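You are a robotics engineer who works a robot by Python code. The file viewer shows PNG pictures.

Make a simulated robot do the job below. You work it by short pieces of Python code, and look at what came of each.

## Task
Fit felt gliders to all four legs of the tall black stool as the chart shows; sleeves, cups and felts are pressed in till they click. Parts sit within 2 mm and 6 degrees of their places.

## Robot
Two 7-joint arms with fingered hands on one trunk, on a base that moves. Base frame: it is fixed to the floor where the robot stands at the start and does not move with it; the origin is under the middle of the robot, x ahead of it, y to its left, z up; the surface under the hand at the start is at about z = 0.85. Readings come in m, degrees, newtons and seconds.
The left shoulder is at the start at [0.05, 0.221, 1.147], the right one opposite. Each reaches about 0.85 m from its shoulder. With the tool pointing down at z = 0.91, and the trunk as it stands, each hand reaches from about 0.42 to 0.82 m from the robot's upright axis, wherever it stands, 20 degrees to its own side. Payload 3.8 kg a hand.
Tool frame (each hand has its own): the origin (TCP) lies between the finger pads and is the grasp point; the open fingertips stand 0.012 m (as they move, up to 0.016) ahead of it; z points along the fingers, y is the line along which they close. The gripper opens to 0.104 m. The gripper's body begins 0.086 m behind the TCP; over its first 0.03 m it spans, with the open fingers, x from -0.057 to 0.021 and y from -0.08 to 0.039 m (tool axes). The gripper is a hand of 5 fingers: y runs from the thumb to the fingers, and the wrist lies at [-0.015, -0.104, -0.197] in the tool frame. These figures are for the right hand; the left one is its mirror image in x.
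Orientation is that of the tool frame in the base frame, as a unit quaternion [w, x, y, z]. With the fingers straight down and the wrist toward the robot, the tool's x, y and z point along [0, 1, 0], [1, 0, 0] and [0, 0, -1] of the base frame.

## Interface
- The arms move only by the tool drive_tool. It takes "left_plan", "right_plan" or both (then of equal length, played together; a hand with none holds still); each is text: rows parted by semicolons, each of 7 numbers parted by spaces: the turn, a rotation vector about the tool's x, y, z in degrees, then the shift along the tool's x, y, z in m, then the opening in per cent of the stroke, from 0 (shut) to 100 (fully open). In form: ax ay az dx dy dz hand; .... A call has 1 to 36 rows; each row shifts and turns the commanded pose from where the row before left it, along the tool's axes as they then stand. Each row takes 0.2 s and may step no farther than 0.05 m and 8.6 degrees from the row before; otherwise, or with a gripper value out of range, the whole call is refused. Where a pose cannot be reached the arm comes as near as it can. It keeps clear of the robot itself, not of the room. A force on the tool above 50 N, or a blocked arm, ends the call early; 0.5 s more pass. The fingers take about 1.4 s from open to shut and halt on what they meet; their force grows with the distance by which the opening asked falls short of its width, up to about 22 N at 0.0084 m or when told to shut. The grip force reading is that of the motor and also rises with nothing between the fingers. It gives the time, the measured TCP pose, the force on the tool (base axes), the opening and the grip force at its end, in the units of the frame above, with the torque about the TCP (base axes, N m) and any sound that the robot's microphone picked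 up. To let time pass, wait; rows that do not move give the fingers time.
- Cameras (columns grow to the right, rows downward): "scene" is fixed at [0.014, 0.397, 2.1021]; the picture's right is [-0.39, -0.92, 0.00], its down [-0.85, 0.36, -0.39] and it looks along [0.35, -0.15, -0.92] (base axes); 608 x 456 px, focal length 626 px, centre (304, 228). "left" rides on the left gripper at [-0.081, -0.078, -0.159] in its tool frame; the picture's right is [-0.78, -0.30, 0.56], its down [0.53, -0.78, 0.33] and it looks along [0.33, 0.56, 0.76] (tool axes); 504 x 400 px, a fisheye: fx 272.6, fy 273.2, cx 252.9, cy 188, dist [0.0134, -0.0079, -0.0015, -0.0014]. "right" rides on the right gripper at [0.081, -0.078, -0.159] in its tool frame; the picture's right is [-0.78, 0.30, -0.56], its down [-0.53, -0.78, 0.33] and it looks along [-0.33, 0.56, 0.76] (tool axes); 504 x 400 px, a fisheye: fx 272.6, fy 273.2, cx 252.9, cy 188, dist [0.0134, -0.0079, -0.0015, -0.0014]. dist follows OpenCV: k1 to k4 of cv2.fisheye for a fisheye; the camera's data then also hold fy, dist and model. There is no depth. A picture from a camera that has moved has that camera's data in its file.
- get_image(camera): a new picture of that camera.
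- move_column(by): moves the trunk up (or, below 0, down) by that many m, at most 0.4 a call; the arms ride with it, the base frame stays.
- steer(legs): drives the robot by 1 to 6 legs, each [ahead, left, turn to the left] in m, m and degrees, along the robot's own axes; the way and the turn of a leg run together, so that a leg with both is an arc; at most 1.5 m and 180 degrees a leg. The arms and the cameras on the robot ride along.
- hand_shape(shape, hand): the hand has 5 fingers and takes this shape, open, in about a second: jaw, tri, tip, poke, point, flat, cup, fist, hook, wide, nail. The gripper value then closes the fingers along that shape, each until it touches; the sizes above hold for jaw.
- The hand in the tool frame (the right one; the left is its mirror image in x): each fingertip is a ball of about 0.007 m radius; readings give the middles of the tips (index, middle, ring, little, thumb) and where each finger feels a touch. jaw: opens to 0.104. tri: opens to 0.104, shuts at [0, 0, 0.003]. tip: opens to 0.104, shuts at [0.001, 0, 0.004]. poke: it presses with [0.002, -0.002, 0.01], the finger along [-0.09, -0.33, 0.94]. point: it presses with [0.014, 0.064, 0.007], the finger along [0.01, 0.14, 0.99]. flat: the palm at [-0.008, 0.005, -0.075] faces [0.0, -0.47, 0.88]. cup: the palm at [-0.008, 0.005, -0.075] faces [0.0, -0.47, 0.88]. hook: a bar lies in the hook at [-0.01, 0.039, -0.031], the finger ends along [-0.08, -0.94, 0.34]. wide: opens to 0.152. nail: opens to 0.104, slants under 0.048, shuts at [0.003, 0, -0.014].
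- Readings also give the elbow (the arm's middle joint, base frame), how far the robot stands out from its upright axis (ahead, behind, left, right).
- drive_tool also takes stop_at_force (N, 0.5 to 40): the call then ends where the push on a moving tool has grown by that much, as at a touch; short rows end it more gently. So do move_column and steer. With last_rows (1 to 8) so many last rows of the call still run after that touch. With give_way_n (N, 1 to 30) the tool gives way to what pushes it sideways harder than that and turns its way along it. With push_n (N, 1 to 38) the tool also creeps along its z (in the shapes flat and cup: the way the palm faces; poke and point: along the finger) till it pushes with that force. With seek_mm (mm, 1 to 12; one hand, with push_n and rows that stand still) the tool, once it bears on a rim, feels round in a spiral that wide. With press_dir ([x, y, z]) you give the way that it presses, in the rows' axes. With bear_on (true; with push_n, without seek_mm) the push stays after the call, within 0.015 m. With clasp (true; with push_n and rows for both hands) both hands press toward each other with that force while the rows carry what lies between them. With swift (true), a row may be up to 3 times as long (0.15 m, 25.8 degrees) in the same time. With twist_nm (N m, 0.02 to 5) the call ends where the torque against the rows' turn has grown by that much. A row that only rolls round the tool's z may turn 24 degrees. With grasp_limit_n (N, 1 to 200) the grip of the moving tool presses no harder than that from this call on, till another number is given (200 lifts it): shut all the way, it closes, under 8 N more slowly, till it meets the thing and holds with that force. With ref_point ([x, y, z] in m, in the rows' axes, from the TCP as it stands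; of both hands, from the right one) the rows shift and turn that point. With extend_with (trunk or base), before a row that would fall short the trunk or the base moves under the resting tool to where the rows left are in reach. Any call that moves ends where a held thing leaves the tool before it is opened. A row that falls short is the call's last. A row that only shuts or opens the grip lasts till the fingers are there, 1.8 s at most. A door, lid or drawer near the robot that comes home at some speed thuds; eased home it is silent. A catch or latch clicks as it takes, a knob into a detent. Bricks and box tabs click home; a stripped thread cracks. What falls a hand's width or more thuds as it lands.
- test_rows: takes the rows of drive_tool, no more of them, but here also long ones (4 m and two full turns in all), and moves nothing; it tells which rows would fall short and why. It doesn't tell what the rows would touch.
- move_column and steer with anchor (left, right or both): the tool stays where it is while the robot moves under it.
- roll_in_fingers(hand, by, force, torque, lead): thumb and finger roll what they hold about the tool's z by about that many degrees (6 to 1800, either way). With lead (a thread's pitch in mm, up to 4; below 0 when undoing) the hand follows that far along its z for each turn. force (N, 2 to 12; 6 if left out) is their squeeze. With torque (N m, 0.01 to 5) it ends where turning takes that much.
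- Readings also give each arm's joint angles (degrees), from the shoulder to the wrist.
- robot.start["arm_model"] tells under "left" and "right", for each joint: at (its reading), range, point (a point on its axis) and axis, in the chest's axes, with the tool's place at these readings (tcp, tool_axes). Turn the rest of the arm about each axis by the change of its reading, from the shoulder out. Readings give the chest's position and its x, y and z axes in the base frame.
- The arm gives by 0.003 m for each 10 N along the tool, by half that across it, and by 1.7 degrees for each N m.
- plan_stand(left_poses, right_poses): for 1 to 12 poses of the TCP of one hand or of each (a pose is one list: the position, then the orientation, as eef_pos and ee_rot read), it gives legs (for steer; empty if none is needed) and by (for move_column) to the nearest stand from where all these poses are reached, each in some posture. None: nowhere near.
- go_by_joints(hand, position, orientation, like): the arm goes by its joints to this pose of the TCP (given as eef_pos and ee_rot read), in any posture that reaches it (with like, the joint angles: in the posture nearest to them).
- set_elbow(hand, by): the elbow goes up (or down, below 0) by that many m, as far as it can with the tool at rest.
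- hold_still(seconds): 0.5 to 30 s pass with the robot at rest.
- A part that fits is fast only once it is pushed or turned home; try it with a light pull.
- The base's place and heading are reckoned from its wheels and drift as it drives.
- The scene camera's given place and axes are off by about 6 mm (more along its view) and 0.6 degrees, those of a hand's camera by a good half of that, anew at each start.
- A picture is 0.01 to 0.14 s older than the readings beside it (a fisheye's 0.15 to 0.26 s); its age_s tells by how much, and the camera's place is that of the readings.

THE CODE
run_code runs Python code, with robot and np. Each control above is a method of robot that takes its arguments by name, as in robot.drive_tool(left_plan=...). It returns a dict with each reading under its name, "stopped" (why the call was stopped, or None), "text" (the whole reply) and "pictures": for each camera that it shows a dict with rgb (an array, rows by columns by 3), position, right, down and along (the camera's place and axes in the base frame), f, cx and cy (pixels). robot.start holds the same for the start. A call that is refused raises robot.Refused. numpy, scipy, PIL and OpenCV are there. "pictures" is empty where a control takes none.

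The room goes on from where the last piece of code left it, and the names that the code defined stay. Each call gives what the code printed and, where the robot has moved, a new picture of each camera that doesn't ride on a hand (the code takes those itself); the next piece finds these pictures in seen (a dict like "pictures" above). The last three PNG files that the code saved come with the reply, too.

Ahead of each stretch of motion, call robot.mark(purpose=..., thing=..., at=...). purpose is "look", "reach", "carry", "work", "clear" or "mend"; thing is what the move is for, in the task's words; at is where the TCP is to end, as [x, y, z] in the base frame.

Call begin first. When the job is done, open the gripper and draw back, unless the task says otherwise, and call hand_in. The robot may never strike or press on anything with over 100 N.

Request:
begin()

```text
The code runs in /workdir/runs/start0.
time_s: 0.0
left_eef_pos: [0.3982, 0.3391, 1.0268]
left_ee_rot: [-0.001, 0.707, 0.707, 0.0]
left_ft_force: [0.1, 0.9, -0.8]
left_torque: [0.01, 0.0, 0.01]
left_width: 0.1036
left_finger_force: 0.0
left_shape: jaw
left_fingertips: [[-0.0059, 0.0576, 0.0035], [0.0104, 0.0586, 0.0043], [0.0278, 0.06, -0.001], [0.0433, 0.0563, -0.0195], [-0.0001, -0.0588, 0.0017]]
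left_joint angles: [12.2, 55.5, 26.8, 136.1, 62.2, -102.9, 25.3]
left_elbow: [0.0873, 0.4689, 0.9955]
right_eef_pos: [0.4863, -0.1024, 1.0895]
right_ee_rot: [-0.001, 0.707, 0.708, 0.0]
right_ft_force: [0.8, -0.8, 0.0]
right_torque: [0.01, 0.0, 0.01]
right_width: 0.1036
right_finger_force: 0.0
right_shape: jaw
right_fingertips: [[0.0056, 0.0574, 0.0033], [-0.011, 0.0587, 0.0038], [-0.0277, 0.0594, 0.0], [-0.043, 0.0573, -0.0188], [-0.0001, -0.0587, 0.0019]]
right_joint angles: [90.7, 40.8, -57.3, 117.4, -119.0, 104.2, -116.7]
right_elbow: [0.2895, -0.3936, 1.132]
trunk travel left (down, up): [-0.225, 0.231]
robot x, y, heading: [-0.0008, 0.0025, 0.1]
stands out: [0.562, 0.316, 0.547, 0.466]
chest position: [0.0114, -0.0004, 1.1513]
chest axes: [[0.99, 0.0, -0.141], [0.0, 1.0, -0.0001], [0.141, 0.0001, 0.99]]
at 0 s; pictures: scene
```

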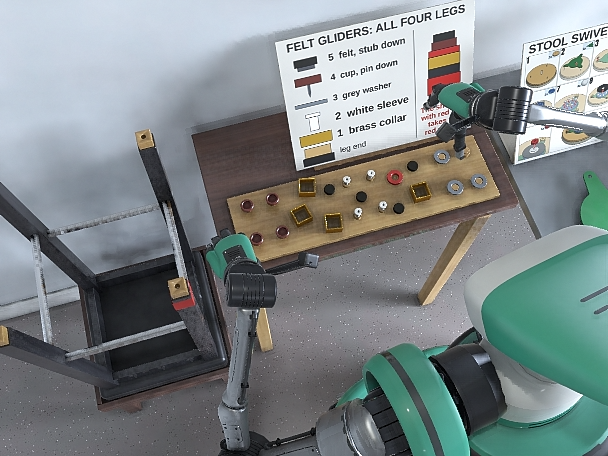

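```python
from PIL import Image
import numpy as np, cv2, os
print(os.getcwd())
print(robot.start.keys())
P={}
for c in ['scene','left','right']:
    r=robot.get_image(camera=c)
    p=r['pictures'][c]; P[c]=p
    print(c,{k:v for k,v in p.items() if k!='rgb'})
    im=Image.fromarray(p['rgb']); im.resize((im.width*3,im.height*3),Image.LANCZOS).save(f'{c}0.png')
print(robot.start['arm_model'])
```

```text
/workdir/runs/start0
dict_keys(['stopped', 'text', 'time_s', 'left_eef_pos', 'left_ee_rot', 'left_ft_force', 'left_torque', 'left_width', 'left_finger_force', 'left_shape', 'left_fingertips', 'left_joint angles', 'left_elbow', 'right_eef_pos', 'right_ee_rot', 'right_ft_force', 'right_torque', 'right_width', 'right_finger_force', 'right_shape', 'right_fingertips', 'right_joint angles', 'right_elbow', 'trunk travel left (down, up)', 'robot x, y, heading', 'stands out', 'chest position', 'chest axes', 'pictures', 'arm_model'])
scene {'position': array([0.014 , 0.397 , 2.1021]), 'right': array([-0.3949, -0.9187,  0.    ]), 'down': array([-0.8475,  0.3643, -0.3861]), 'along': array([ 0.3547, -0.1525, -0.9225]), 'f': 626.4, 'cx': 304.0, 'cy': 228.0, 'age_s': 0.102}
left {'position': array([0.3198, 0.2591, 1.1846]), 'right': array([-0.2956, -0.7756, -0.5579]), 'down': array([-0.7772,  0.5347, -0.3316]), 'along': array([ 0.5556,  0.3355, -0.7608]), 'f': 272.6, 'cx': 252.9, 'cy': 188.0, 'fy': 273.2, 'dist': array([ 0.0134, -0.0079, -0.0015, -0.0014]), 'model': 'fisheye', 'age_s': 0.199}
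right {'position': array([ 0.4087, -0.02  ,  1.2473]), 'right': array([ 0.2975, -0.7764,  0.5556]), 'down': array([-0.7767, -0.5352, -0.3321]), 'along': array([ 0.5551, -0.3328, -0.7623]), 'f': 272.6, 'cx': 252.9, 'cy': 188.0, 'fy': 273.2, 'dist': array([ 0.0134, -0.0079, -0.0015, -0.0014]), 'model': 'fisheye', 'age_s': 0.239}
{'left': {'at': [12.16, 55.48, 26.8, 136.13, 62.2, -102.86, 25.32], 'range': [[-66.0, 170.0], [-23.0, 147.0], [-147.0, 147.0], [2.0, 144.0], [-164.0, 164.0], [-115.0, 115.0], [-172.0, 172.0]], 'point': [[0.0397, 0.152, 0.0002], [0.0397, 0.221, 0.0002], [0.0502, 0.2932, -0.0483], [0.0981, 0.4692, -0.1452], [0.1662, 0.4478, -0.0628], [0.2698, 0.3548, 0.1115], [0.3087, 0.3548, 0.0726]], 'axis': [[0.0, -1.0, -0.0001], [0.9775, 0.0, 0.2108], [-0.1194, -0.824, 0.5539], [0.5957, -0.5057, -0.624], [-0.4644, 0.417, -0.7813], [-0.3019, -0.9039, -0.303], [-0.7084, 0.0, 0.7058]], 'slides': [False, False, False, False, False, False, False], 'tcp': [0.401, 0.3398, -0.0691], 'tool_axes': [[0.0001, 1.0, 0.0], [0.99, -0.0001, 0.1409], [0.1409, 0.0, -0.99]]}, 'right': {'at': [90.7, 40.78, -57.27, 117.38, -118.97, 104.2, -116.7], 'range': [[-66.0, 170.0], [-23.0, 147.0], [-147.0, 147.0], [2.0, 144.0], [-164.0, 164.0], [-115.0, 115.0], [-172.0, 172.0]], 'point': [[0.0397, -0.1521, 0.0002], [0.0397, -0.2212, 0.0002], [0.1061, -0.2784, 0.001], [0.2769, -0.3931, 0.0191], [0.3182, -0.3107, 0.0774], [0.348, -0.1175, 0.1849], [0.387, -0.1175, 0.1461]], 'axis': [[0.0, -1.0, -0.0001], [0.0124, 0.0001, -0.9999], [0.7572, -0.6531, 0.0094], [-0.3636, -0.4095, 0.8368], [0.1337, 0.866, 0.4819], [-0.6305, 0.4495, -0.6328], [0.7084, 0.0001, -0.7058]], 'slides': [False, False, False, False, False, False, False], 'tcp': [0.4792, -0.1025, 0.0043], 'tool_axes': [[0.0, 1.0, 0.0002], [0.99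, 0.0, 0.141], [0.141, 0.0002, -0.99]]}}
at 0 s; pictures: scene0.png, left0.png, right0.png
```

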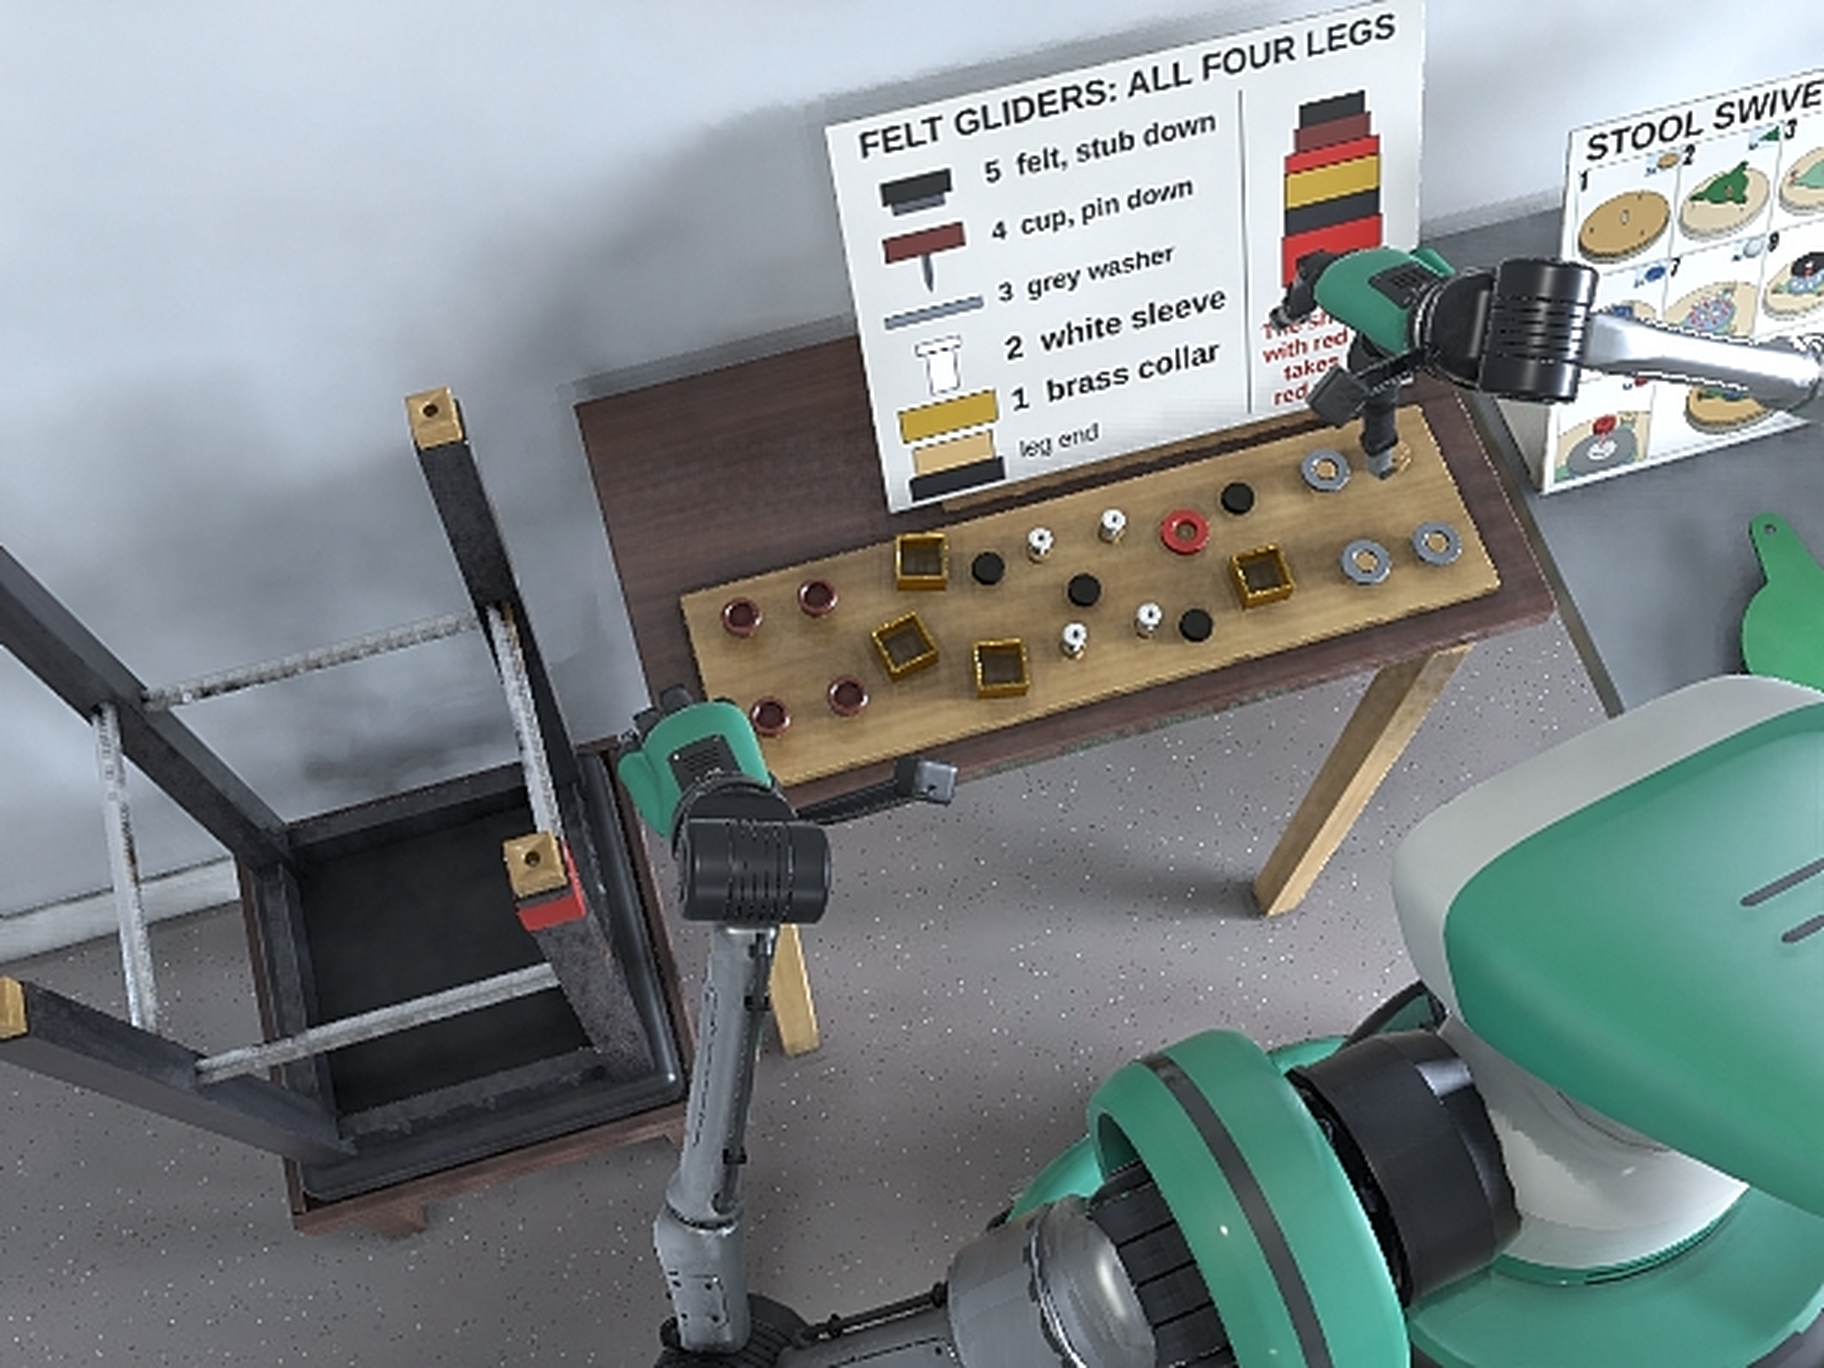

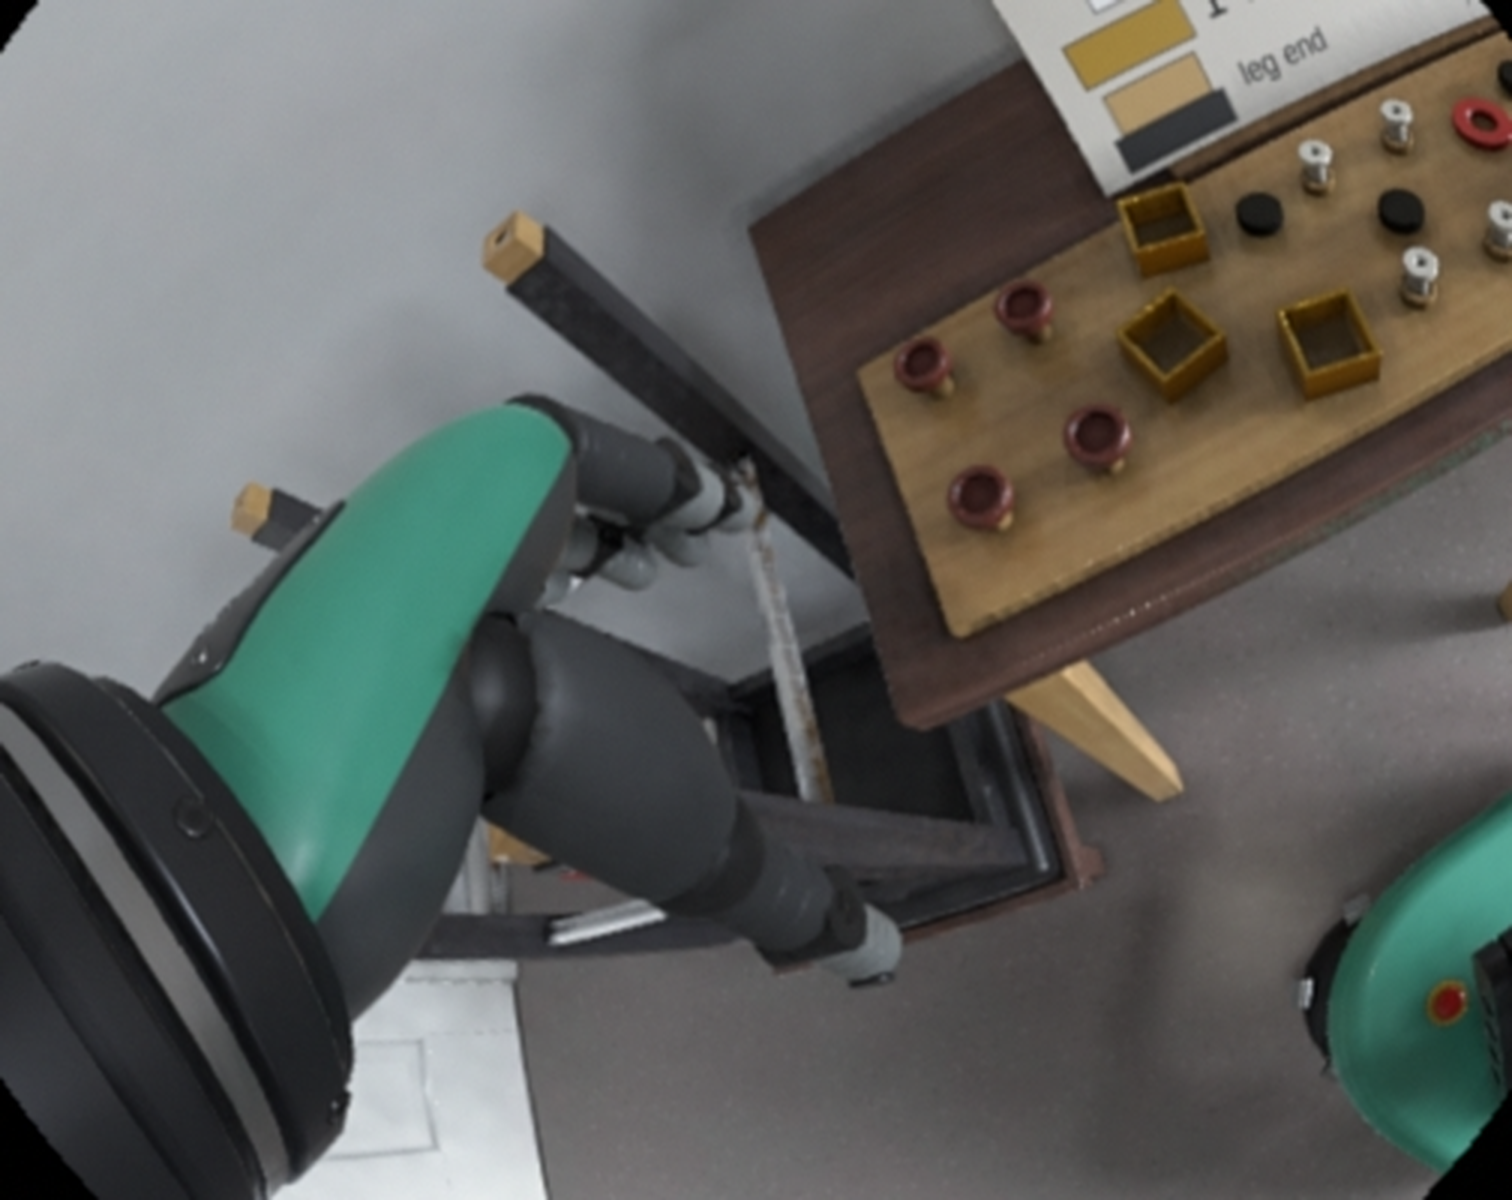

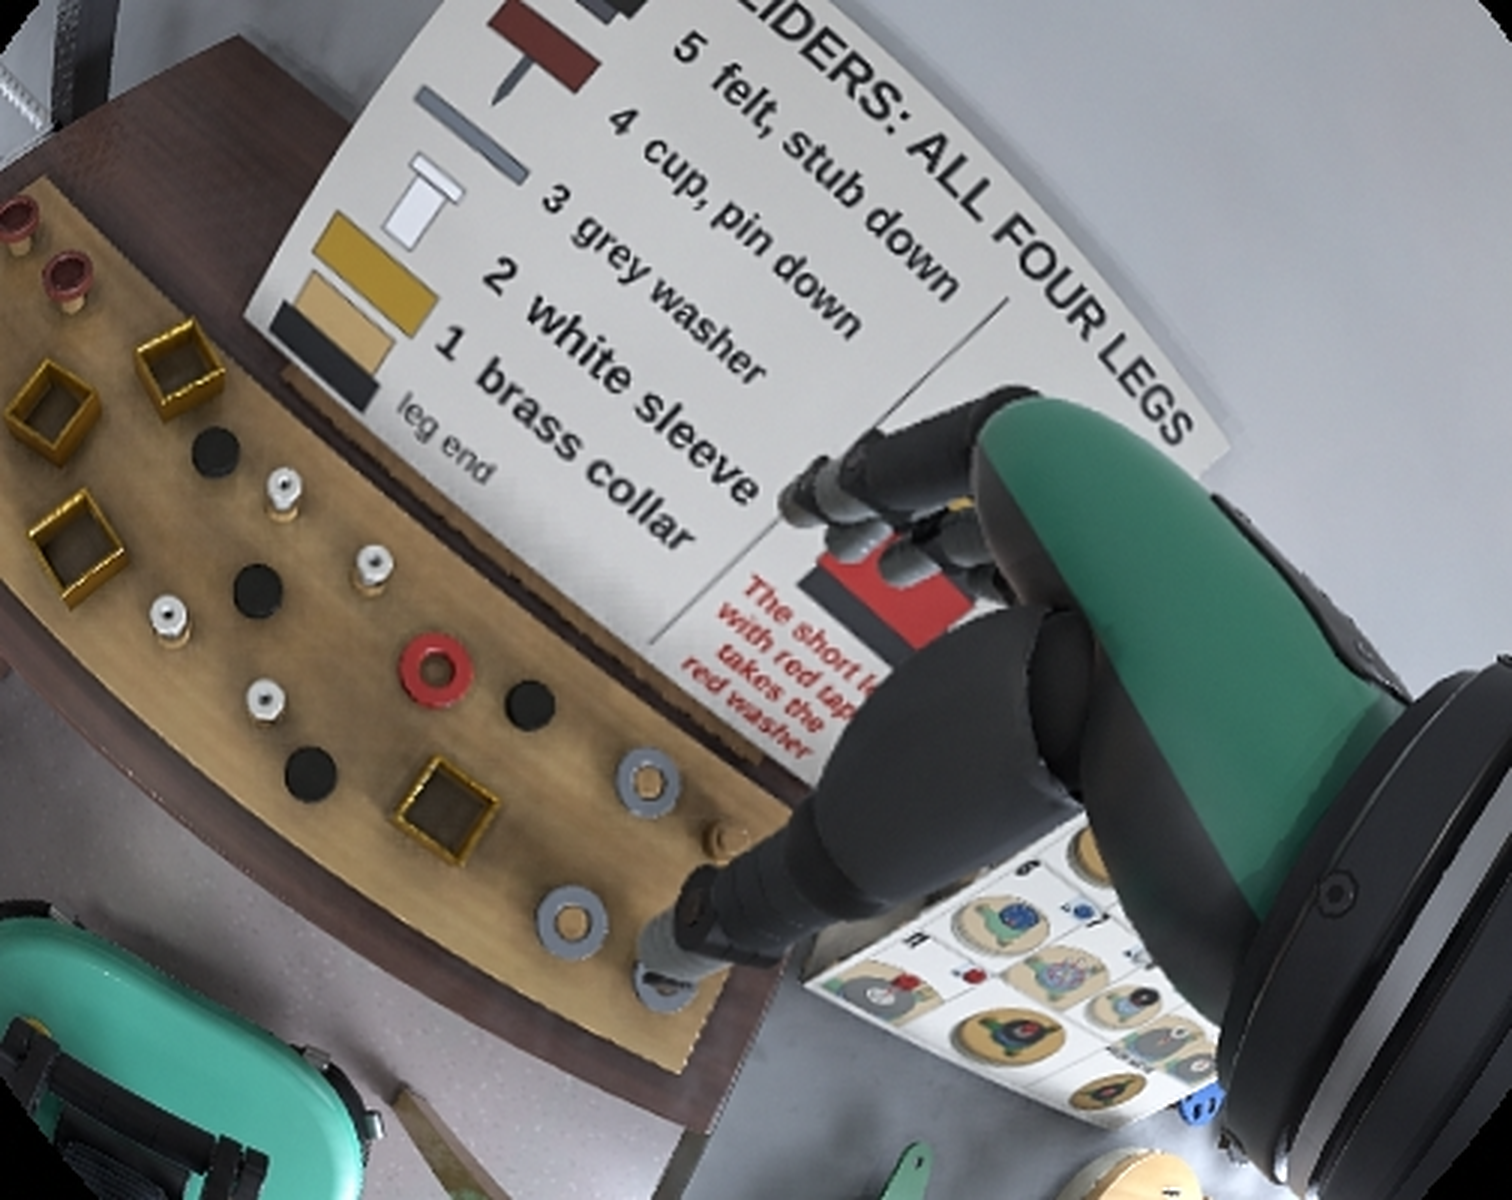

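```python
lib = r'''
import numpy as np, cv2
from PIL import Image, ImageDraw
from scipy.spatial.transform import Rotation as Rot
np.set_printoptions(precision=4,suppress=True,linewidth=160)
def camR(p):
    M=np.array([p['right'],p['down'],p['along']],float).T
    U,_,Vt=np.linalg.svd(M); return U@Vt
def ray(p,u,v):
    if p.get('model')=='fisheye':
        x=(u-p['cx'])/p['f']; y=(v-p['cy'])/p['fy']; td=np.hypot(x,y); k=p['dist']; t=td
        for _ in range(20):
            t=t-(t*(1+k[0]*t**2+k[1]*t**4+k[2]*t**6+k[3]*t**8)-td)/(1+3*k[0]*t**2+5*k[1]*t**4+7*k[2]*t**6+9*k[3]*t**8)
        s=np.sin(t)/max(td,1e-9); d=np.array([x*s,y*s,np.cos(t)])
    else:
        d=np.array([(u-p['cx'])/p['f'],(v-p['cy'])/p['f'],1.]); d/=np.linalg.norm(d)
    return np.array(p['position'],float),camR(p)@d
def proj(p,X):
    X=np.asarray(X,float); d=(X-np.array(p['position']))@camR(p)
    if p.get('model')=='fisheye':
        r=np.hypot(d[...,0],d[...,1]); t=np.arctan2(r,d[...,2]); k=p['dist']
        td=t*(1+k[0]*t**2+k[1]*t**4+k[2]*t**6+k[3]*t**8); s=td/np.maximum(r,1e-12)
        return np.stack([p['cx']+p['f']*d[...,0]*s,p['cy']+p['fy']*d[...,1]*s],-1)
    return np.stack([p['cx']+p['f']*d[...,0]/d[...,2],p['cy']+p['f']*d[...,1]/d[...,2]],-1)
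def onz(p,u,v,z):
    o,d=ray(p,u,v); return o+d*(z-o[2])/d[2]
def tri(obs):
    A=np.zeros((3,3)); b=np.zeros(3); rs=[ray(*o) for o in obs]
    for o,d in rs:
        M=np.eye(3)-np.outer(d,d); A+=M; b+=M@o
    X=np.linalg.solve(A,b)
    return X,np.array([np.linalg.norm(np.cross(X-o,d)) for o,d in rs])
def crop(p,u,v,w,h=None,s=8,name=None,grid=10,gamma=1.0):
    h=h or w; u0=int(round(u-w/2)); v0=int(round(v-h/2))
    a=p['rgb']
    if gamma!=1: a=(255*(a/255.)**gamma).astype(np.uint8)
    im=Image.fromarray(a).crop((u0,v0,u0+w,v0+h)).resize((w*s,h*s),Image.BICUBIC)
    d=ImageDraw.Draw(im)
    if grid:
        for x in range((u0//grid+1)*grid,u0+w,grid):
            X=(x-u0+.5)*s; d.line([X,0,X,8],fill=(0,255,255)); d.text((X+2,8),str(x),fill=(0,255,255))
        for y in range((v0//grid+1)*grid,v0+h,grid):
            Y=(y-v0+.5)*s; d.line([0,Y,8,Y],fill=(0,255,255)); d.text((10,Y-4),str(y),fill=(0,255,255))
    im.info['o']=(u0,v0,s)
    if name: im.save(name)
    return im
def mosaic(ims,name,cols=None):
    cols=cols or len(ims); w=max(i.width for i in ims); h=max(i.height for i in ims); rows=-(-len(ims)//cols)
    M=Image.new('RGB',(w*cols,h*rows))
    for k,i in enumerate(ims): M.paste(i,((k%cols)*w,(k//cols)*h))
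    M.save(name)
def q2R(q): return Rot.from_quat([q[1],q[2],q[3],q[0]]).as_matrix()
def R2q(R):
    q=Rot.from_matrix(R).as_quat(); return [float(q[3]),float(q[0]),float(q[1]),float(q[2])]
'''
open('lib.py','w').write(lib); exec(lib)
P0=dict(P)
crop(P['scene'],365,190,290,150,s=6,name='a.png')
crop(P['left'],390,110,230,200,s=7,name='b.png')
crop(P['right'],135,210,270,300,s=5,name='c.png')
```

```text
at 0 s; pictures: a.png, b.png, c.png
```

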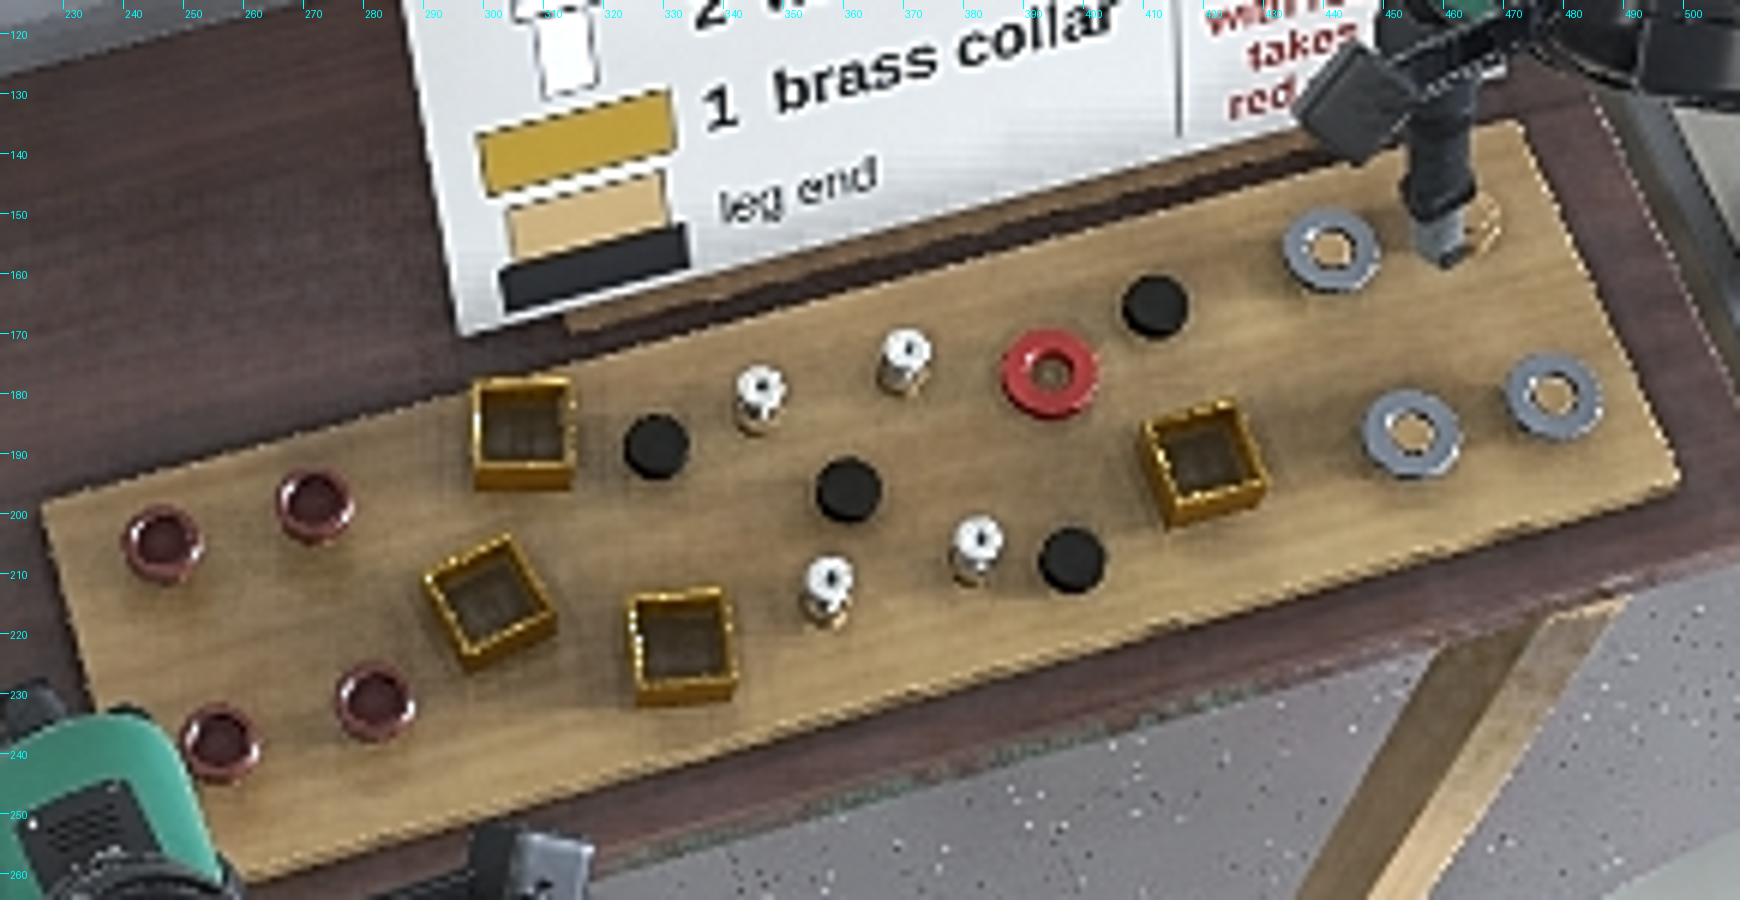

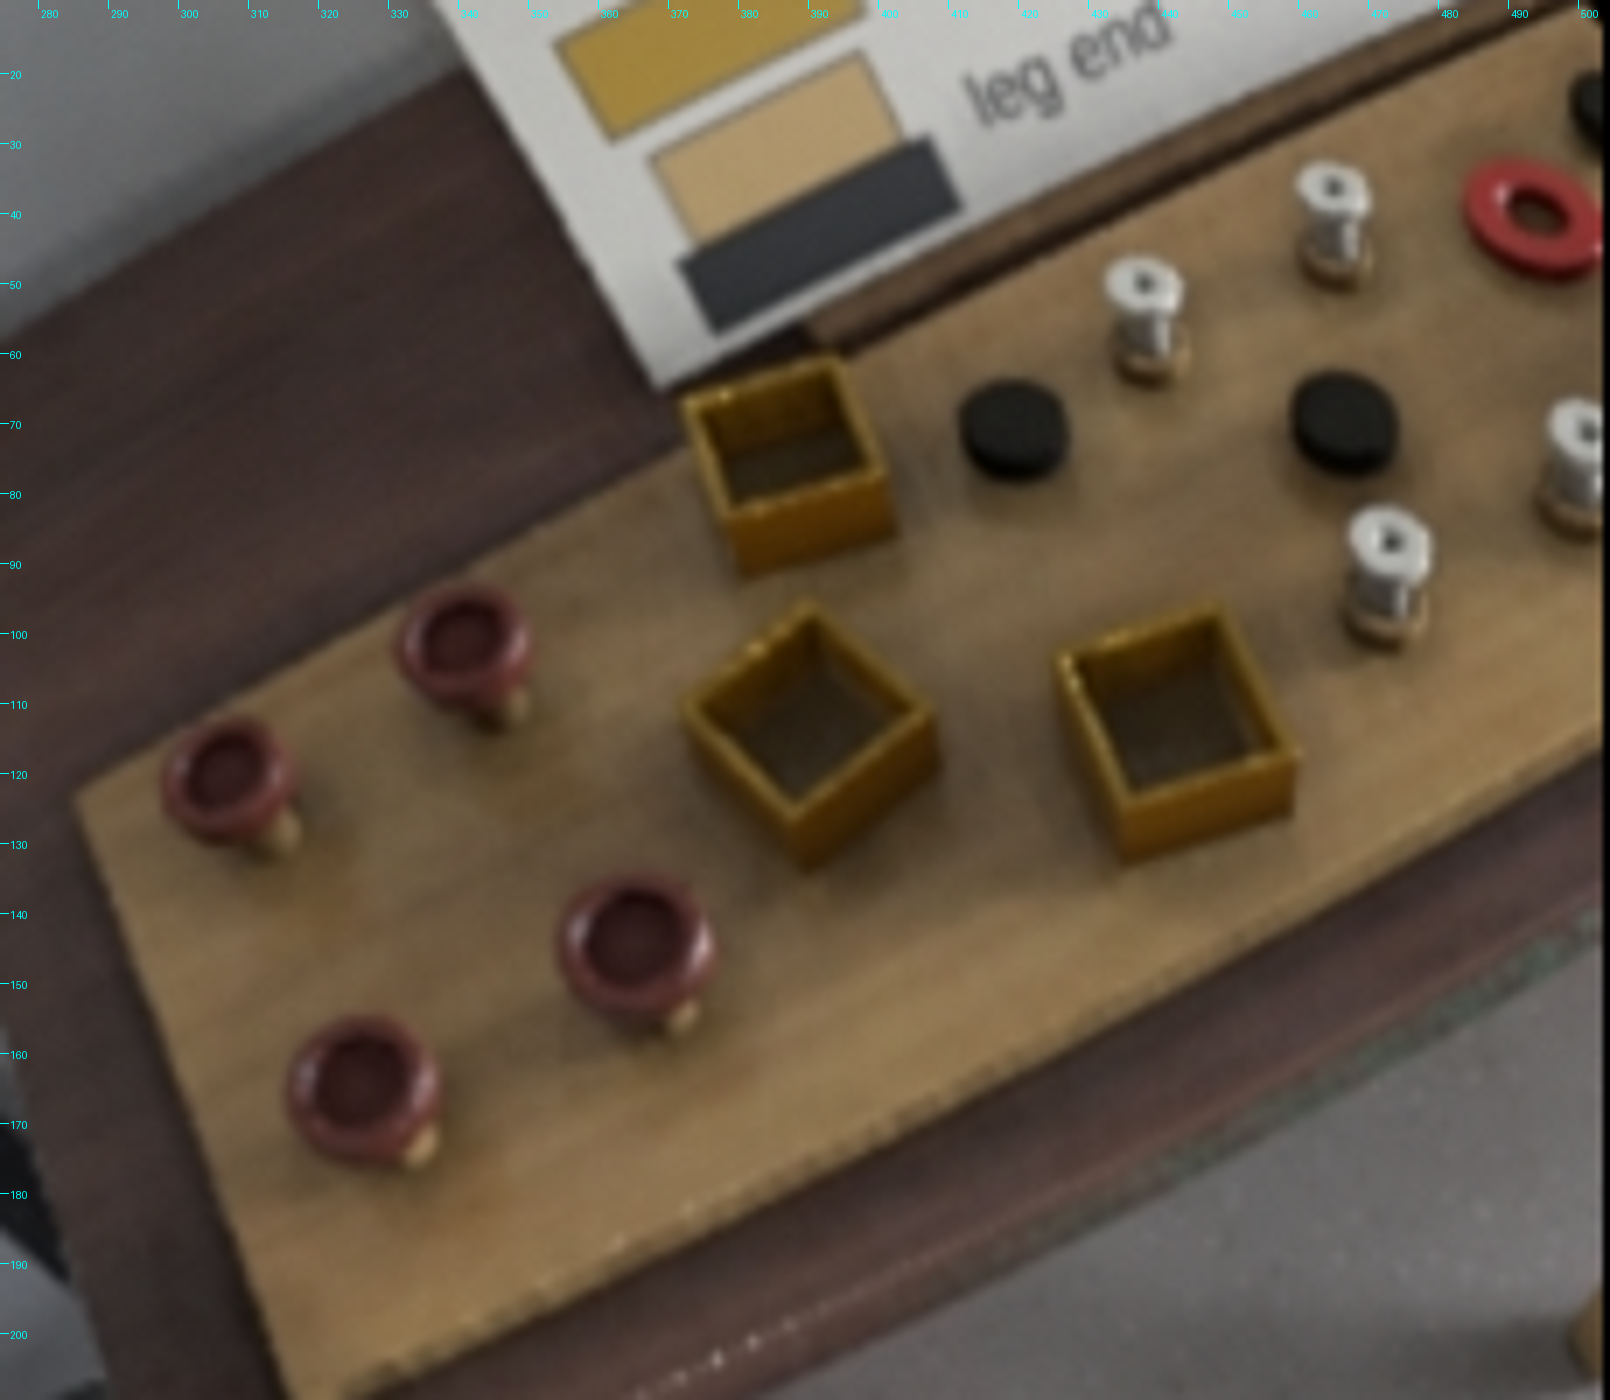

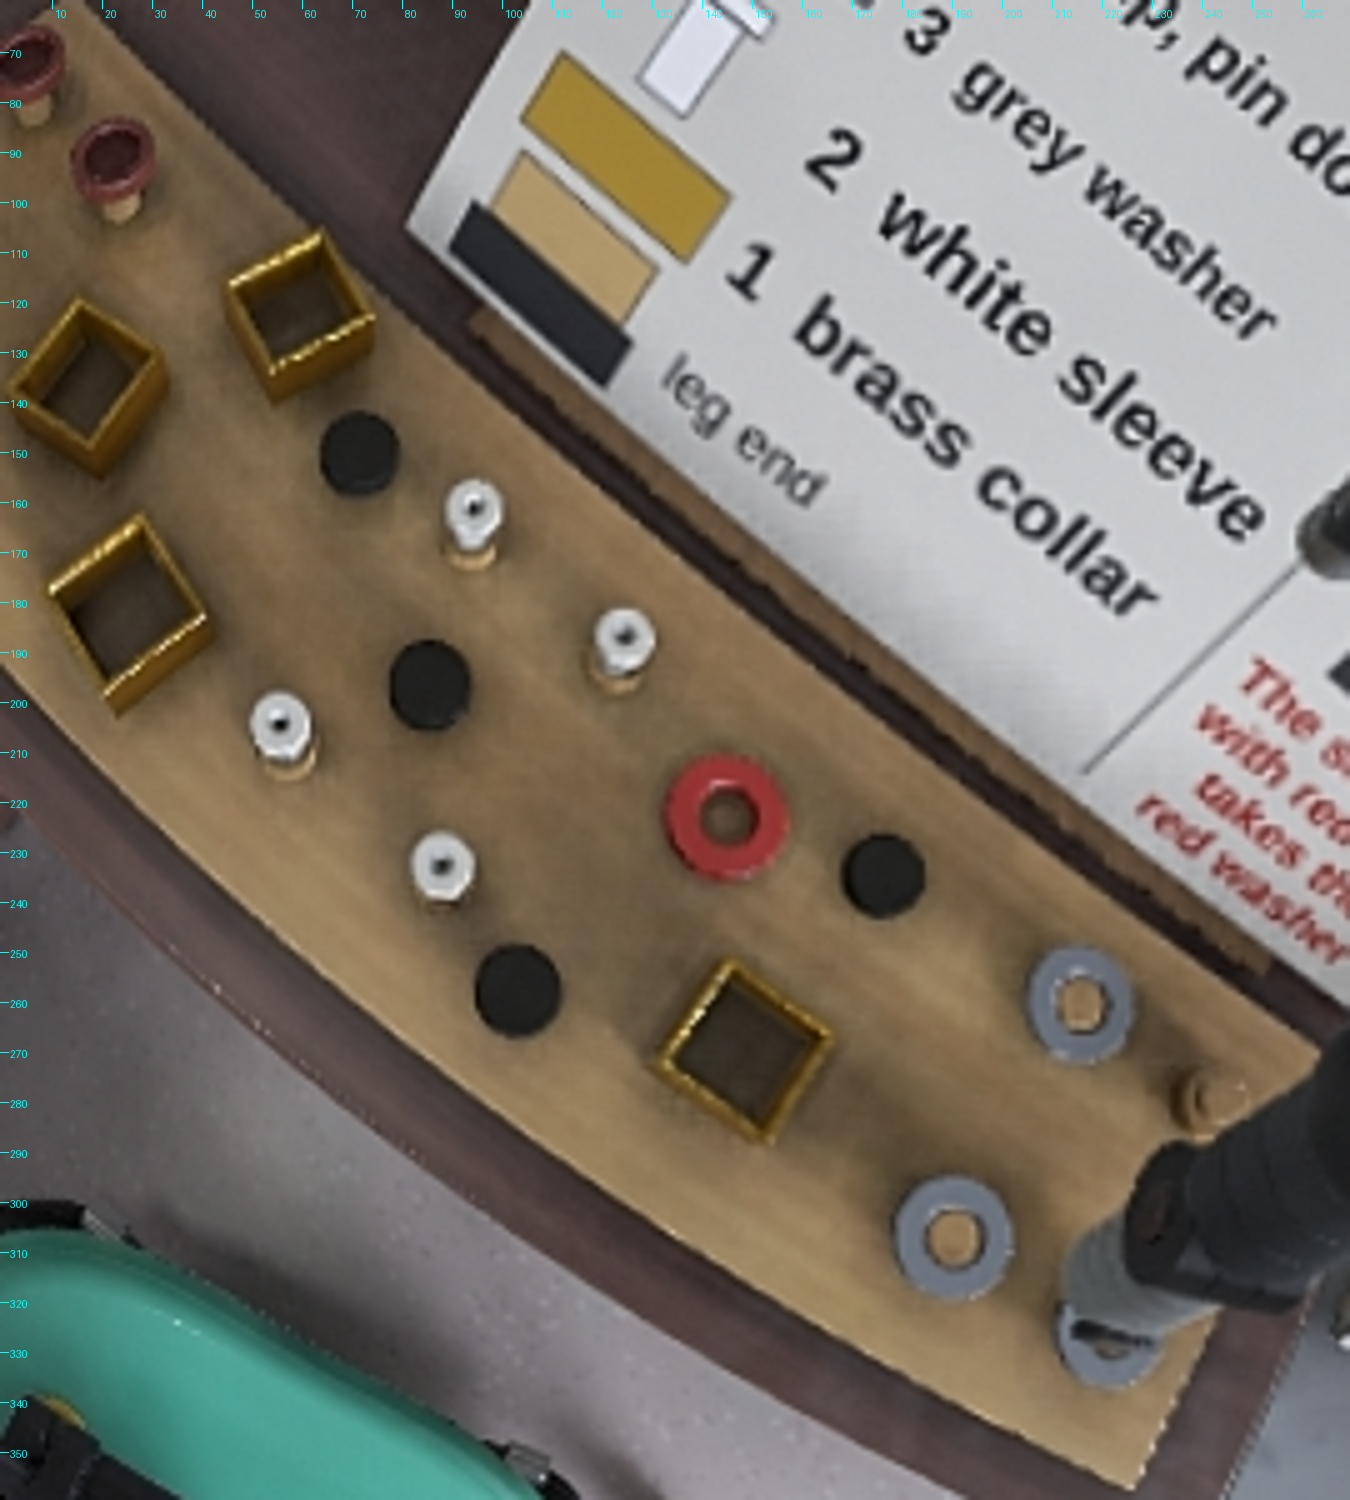

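```python
def avgpic(c,n=6):
    ps=[robot.get_image(camera=c)['pictures'][c] for _ in range(n)]
    p=dict(ps[-1]); p['rgb']=np.mean([q['rgb'].astype(float) for q in ps],0).round().astype(np.uint8)
    p['sd']=np.std([q['rgb'].astype(float) for q in ps],0).mean()
    return p
for c in P0:
    P0[c]=avgpic(c,8); print(c,P0[c]['sd'])
S,L,Rr=P0['scene'],P0['left'],P0['right']
def cs(x,y): return (220+x/6-.5,115+y/6-.5)
def cl(x,y): return (275+x/7-.5,10+y/7-.5)
def cr(x,y): return (0+x/5-.5,60+y/5-.5)
pts={
 'sl1':[(S,*cs(762,386)),(L,*cl(1145,283)),(Rr,*cr(475,508))],
 'sl2':[(S,*cs(908,349)),(L,*cl(1333,187)),(Rr,*cr(626,636))],
 'sl3':[(S,*cs(831,578)),(L,*cl(1392,541)),(Rr,*cr(280,724))],
 'sl4':[(S,*cs(981,539)),(L,*cl(1588,431)),(Rr,*cr(442,866))],
 'red':[(S,*cs(1051,371)),(L,*cl(1537,211)),(Rr,*cr(728,816))],
 'f1':[(S,*cs(657,444)),(L,*cl(1014,422)),(Rr,*cr(360,450))],
 'f2':[(S,*cs(849,487)),(L,*cl(1345,415)),(Rr,*cr(430,683))],
 'f3':[(S,*cs(1073,558)),(Rr,*cr(518,989))],
 'f4':[(S,*cs(1156,304)),(Rr,*cr(884,873))],
 'w1':[(S,*cs(1332,249)),(Rr,*cr(1080,1004))],
 'w2':[(S,*cs(1412,433)),(Rr,*cr(954,1238))],
 'w3':[(S,*cs(1554,395)),(Rr,*cr(1110,1332))],
 'c1':[(S,*cs(163,541)),(L,*cl(228,772)),(Rr,*cr(25,55))],
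 'c2':[(S,*cs(315,503)),(L,*cl(463,638)),(Rr,*cr(113,153))],
 'c3':[(S,*cs(220,739)),(L,*cl(362,1080))],
 'c4':[(S,*cs(376,698)),(L,*cl(635,938))],
 'k1a':[(S,*cs(472,379)),(L,*cl(680,398)),(Rr,*cr(224,285))],
 'k1b':[(S,*cs(574,376)),(L,*cl(838,354)),(Rr,*cr(322,231))],
 'k1c':[(S,*cs(576,469)),(L,*cl(888,478)),(Rr,*cr(376,317))],
 'k1d':[(S,*cs(473,470)),(L,*cl(728,518)),(Rr,*cr(268,378))],
 'k1d_bot':[(S,*cs(474,491)),(L,*cl(741,578)),(Rr,*cr(274,406))],
 'tray':[(S,*cs(41,503)),(L,*cl(74,796))],
 'tray2':[(S,*cs(1680,478)),(Rr,*cr(1135,1488))],
}
for k,o in pts.items():
    X,e=tri(o); print(k,X,e*1000)
ims=[crop(S,146,140,40,s=12),crop(S,180,292,40,s=12),crop(S,12,336,40,s=12),crop(L,172,84,40,s=12),crop(L,88,170,40,s=12),crop(L,175,280,40,s=12)]
mosaic(ims,'a.png',3)
```

```text
scene 0.7064111005015864
left 3.6664839964081204
right 4.11633477471044
sl1 [0.5519 0.0593 0.8887] [6.4576 5.1986 3.7907]
sl2 [0.5451 0.0042 0.8888] [6.4382 4.4307 4.5123]
sl3 [0.4728 0.0693 0.8889] [6.0611 4.8297 3.0542]
sl4 [0.4659 0.0139 0.8888] [5.8633 3.9983 3.4956]
red [ 0.5229 -0.0455  0.8719] [6.3686 4.1123 4.5851]
f1 [0.5518 0.1004 0.8752] [6.6918 5.7075 3.4884]
f2 [0.5081 0.044  0.8753] [6.3579 4.8921 3.5248]
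f3 [ 0.4573 -0.02    0.8507] [1.0659 1.0659]
f4 [ 0.5531 -0.1072  0.8203] [0.2738 0.2738]
w1 [ 0.5578 -0.1972  0.7919] [3.5342 3.5342]
w2 [ 0.4517 -0.1605  0.8557] [4.6249 4.6249]
w3 [ 0.4399 -0.2077  0.8762] [5.4839 5.4839]
c1 [0.5806 0.2811 0.8899] [6.8669 7.7593 3.7019]
c2 [0.5735 0.2255 0.8895] [7.1044 6.9459 3.2632]
c3 [0.5153 0.29   0.86  ] [5.6528 5.6528]
c4 [0.4952 0.2342 0.8854] [6.3453 6.3453]
k1a [0.5729 0.1597 0.9069] [13.0871  4.5003 14.2382]
k1b [0.569  0.1316 0.9172] [ 1.8895 12.0896 12.8663]
k1c [0.5743 0.1257 0.8626] [17.2427 10.1573 21.9215]
k1d [0.5769 0.1563 0.8514] [11.9981 11.953  12.467 ]
k1d_bot [0.5788 0.1565 0.8294] [10.9162 11.4135 12.0143]
tray [0.6309 0.3142 0.8519] [6.2438 6.2438]
tray2 [ 0.3965 -0.2392  0.865 ] [6.0229 6.0229]
at 0 s; pictures: a.png
```

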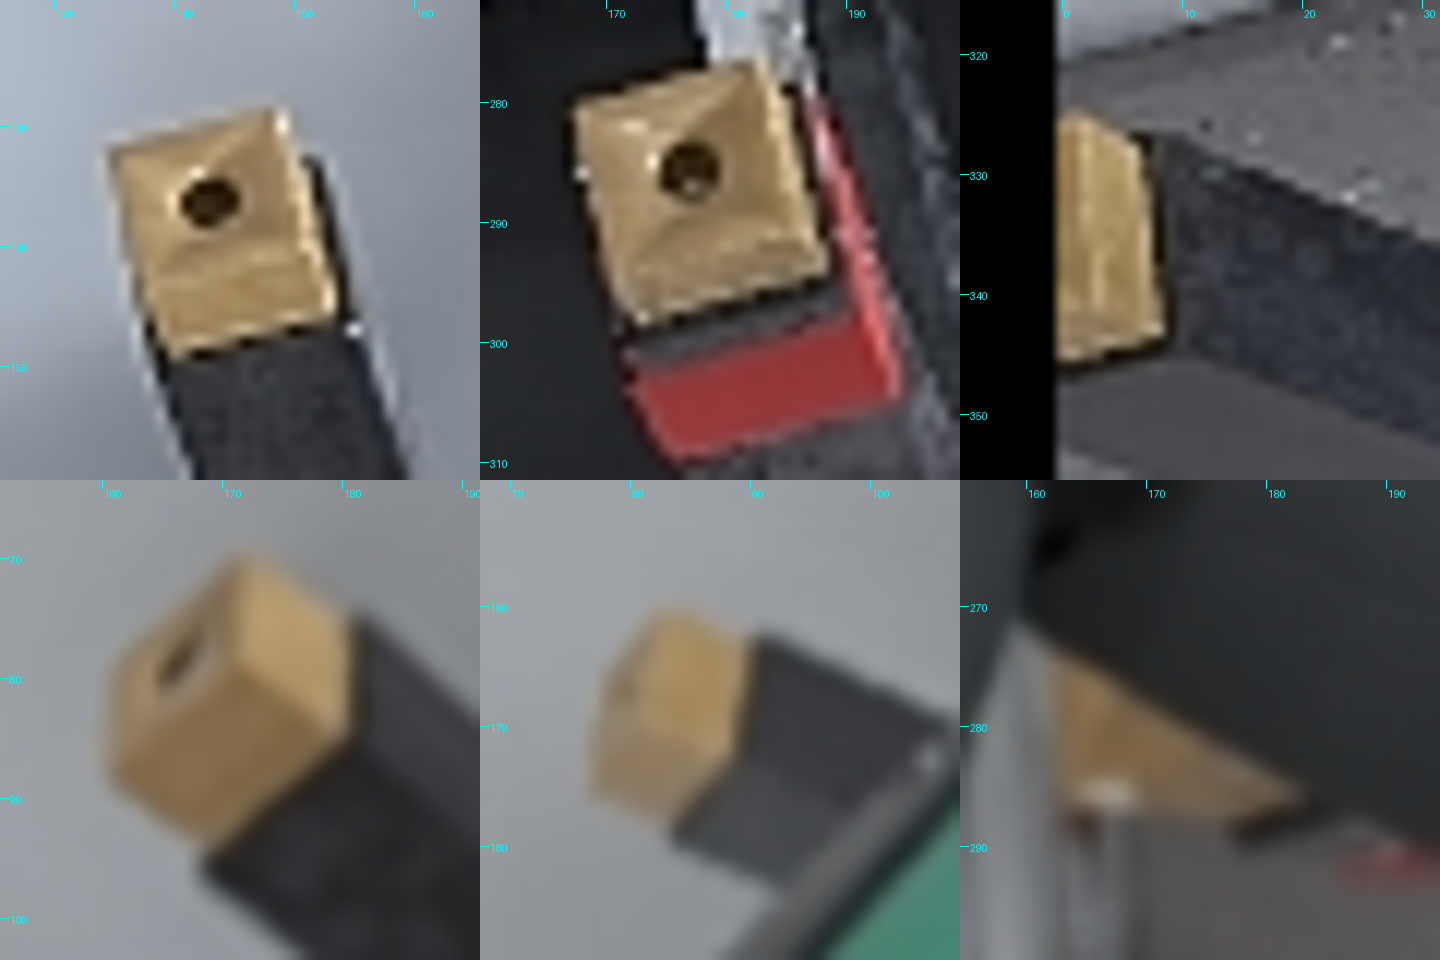

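```python
X,e=tri([(S,143,136.3),(L,166.5,78.7)]); print('A',X,e)
for z in [X[2]-.02,X[2],X[2]+.02]:
    print(z,'A',onz(S,143,136.3,z),onz(L,166.5,78.7,z),'B',onz(S,177,285.6,z-.003),'C',onz(S,-5,335,z),'D',onz(L,83.7,166.5,z))
z=X[2]
for uv in [(134.2,131.8),(148.2,128.2),(150.3,139.8),(136.5,143.2)]: print(onz(S,*uv,z))
for uv in [(167.2,280.2),(182.8,276.2),(185.8,290.4),(170.2,294.2)]: print(onz(S,*uv,z))
# stool seat, table corners
for n,uv,zz in [('table FL',(192,135),.84),('table NR',(519,202),.84),('chart BL',(296,170),.85),('seatNL',(98,410),.3),('seatNR',(231,370),.3)]:
    print(n,onz(S,*uv,zz))
print(tri([(S,192,135.5),(L,249.5,76.5),(Rr,79,11.5)]))
print(tri([(S,296.3,170),(L,368.5,65),(Rr,81,104.5)]))
print(tri([(S,474.5,0.),(Rr,411,151)]))
print(robot.start['text'])
```

```text
A [0.76   0.4297 0.9951] [0.007 0.007]
0.9750991866771795 A [0.7692 0.4365 0.9751] [0.8146 0.4428 0.9751] B [0.4349 0.4764 0.9721] C [0.4755 0.8108 0.9751] D [0.8461 0.7877 0.9751]
0.9950991866771796 A [0.7558 0.4358 0.9951] [0.7674 0.4252 0.9951] B [0.4275 0.475  0.9921] C [0.4673 0.8035 0.9951] D [0.7958 0.7372 0.9951]
1.0150991866771795 A [0.7424 0.4351 1.0151] [0.7201 0.4077 1.0151] B [0.42   0.4736 1.0121] C [0.4591 0.7961 1.0151] D [0.7456 0.6868 1.0151]
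[0.7731 0.4491 0.9951]
[0.77   0.4201 0.9951]
[0.742  0.4246 0.9951]
[0.7455 0.4528 0.9951]
[0.4434 0.488  0.9951]
[0.4394 0.459  0.9951]
[0.4112 0.4629 0.9951]
[0.4156 0.4915 0.9951]
table FL [0.818  0.3353 0.84  ]
table NR [ 0.3681 -0.2754  0.84  ]
chart BL [0.6328 0.1506 0.85  ]
seatNL [0.4291 0.842  0.3   ]
seatNR [0.3862 0.4633 0.3   ]
(array([0.8169, 0.3297, 0.8467]), array([0.0073, 0.0068, 0.0046]))
(array([0.6306, 0.1448, 0.8576]), array([0.0067, 0.0063, 0.0036]))
(array([ 0.7013, -0.2706,  1.1315]), array([0.0041, 0.0041]))
time_s: 0.0
left_eef_pos: [0.3982, 0.3391, 1.0268]
left_ee_rot: [-0.001, 0.707, 0.707, 0.0]
left_ft_force: [0.1, 0.9, -0.8]
left_torque: [0.01, 0.0, 0.01]
left_width: 0.1036
left_finger_force: 0.0
left_shape: jaw
left_fingertips: [[-0.0059, 0.0576, 0.0035], [0.0104, 0.0586, 0.0043], [0.0278, 0.06, -0.001], [0.0433, 0.0563, -0.0195], [-0.0001, -0.0588, 0.0017]]
left_joint angles: [12.2, 55.5, 26.8, 136.1, 62.2, -102.9, 25.3]
left_elbow: [0.0873, 0.4689, 0.9955]
right_eef_pos: [0.4863, -0.1024, 1.0895]
right_ee_rot: [-0.001, 0.707, 0.708, 0.0]
right_ft_force: [0.8, -0.8, 0.0]
right_torque: [0.01, 0.0, 0.01]
right_width: 0.1036
right_finger_force: 0.0
right_shape: jaw
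right_fingertips: [[0.0056, 0.0574, 0.0033], [-0.011, 0.0587, 0.0038], [-0.0277, 0.0594, 0.0], [-0.043, 0.0573, -0.0188], [-0.0001, -0.0587, 0.0019]]
right_joint angles: [90.7, 40.8, -57.3, 117.4, -119.0, 104.2, -116.7]
right_elbow: [0.2895, -0.3936, 1.132]
trunk travel left (down, up): [-0.225, 0.231]
robot x, y, heading: [-0.0008, 0.0025, 0.1]
stands out: [0.562, 0.316, 0.547, 0.466]
chest position: [0.0114, -0.0004, 1.1513]
chest axes: [[0.99, 0.0, -0.141], [0.0, 1.0, -0.0001], [0.141, 0.0001, 0.99]]
at 0 s; pictures: none, as the robot has not moved
```

```python
def ortho(p,z,x0,x1,y0,y1,res,name=None,grid=0.1,gamma=1.0):
    xs=np.arange(x1,x0,-res); ys=np.arange(y1,y0,-res)
    Xg,Yg=np.meshgrid(xs,ys,indexing='ij'); W=np.stack([Xg,Yg,np.full_like(Xg,z)],-1)
    uv=proj(p,W).astype(np.float32)
    a=p['rgb']
    if gamma!=1: a=(255*(a/255.)**gamma).astype(np.uint8)
    im=Image.fromarray(cv2.remap(a,uv[...,0],uv[...,1],cv2.INTER_CUBIC)); d=ImageDraw.Draw(im)
    if grid:
        for x in np.arange(np.ceil(x0/grid)*grid,x1,grid):
            Y=(x1-x)/res; d.line([0,Y,12,Y],fill=(0,255,255)); d.text((14,Y-5),'%.3f'%x,fill=(0,255,255))
            for y in np.arange(np.ceil(y0/grid)*grid,y1,grid):
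                X=(y1-y)/res; d.ellipse([X-1,Y-1,X+1,Y+1],fill=(0,255,255))
        for y in np.arange(np.ceil(y0/grid)*grid,y1,grid):
            X=(y1-y)/res; d.line([X,0,X,12],fill=(0,255,255)); d.text((X+2,12),'%.3f'%y,fill=(0,255,255))
    if name: im.save(name)
    return im
mosaic([ortho(S,0.12,-0.2,1.1,-0.6,1.1,0.002,gamma=.7),ortho(L,0.12,-0.2,1.1,-0.6,1.1,0.002,gamma=.7),ortho(Rr,0.12,-0.2,1.1,-0.6,1.1,0.002,gamma=.7)],'a.png',2)
print(tri([(S,231,368),(L,361,293)]))
print(tri([(S,227,361),(L,349,290)]))
print(tri([(S,267,350),(L,391,265)]))
```

```text
(array([0.4088, 0.4596, 0.1807]), array([0.0096, 0.0096]))
(array([0.4199, 0.466 , 0.2799]), array([0.0009, 0.0009]))
(array([ 0.4749,  0.332 , -0.0794]), array([0.0071, 0.0071]))
at 0 s; pictures: a.png
```

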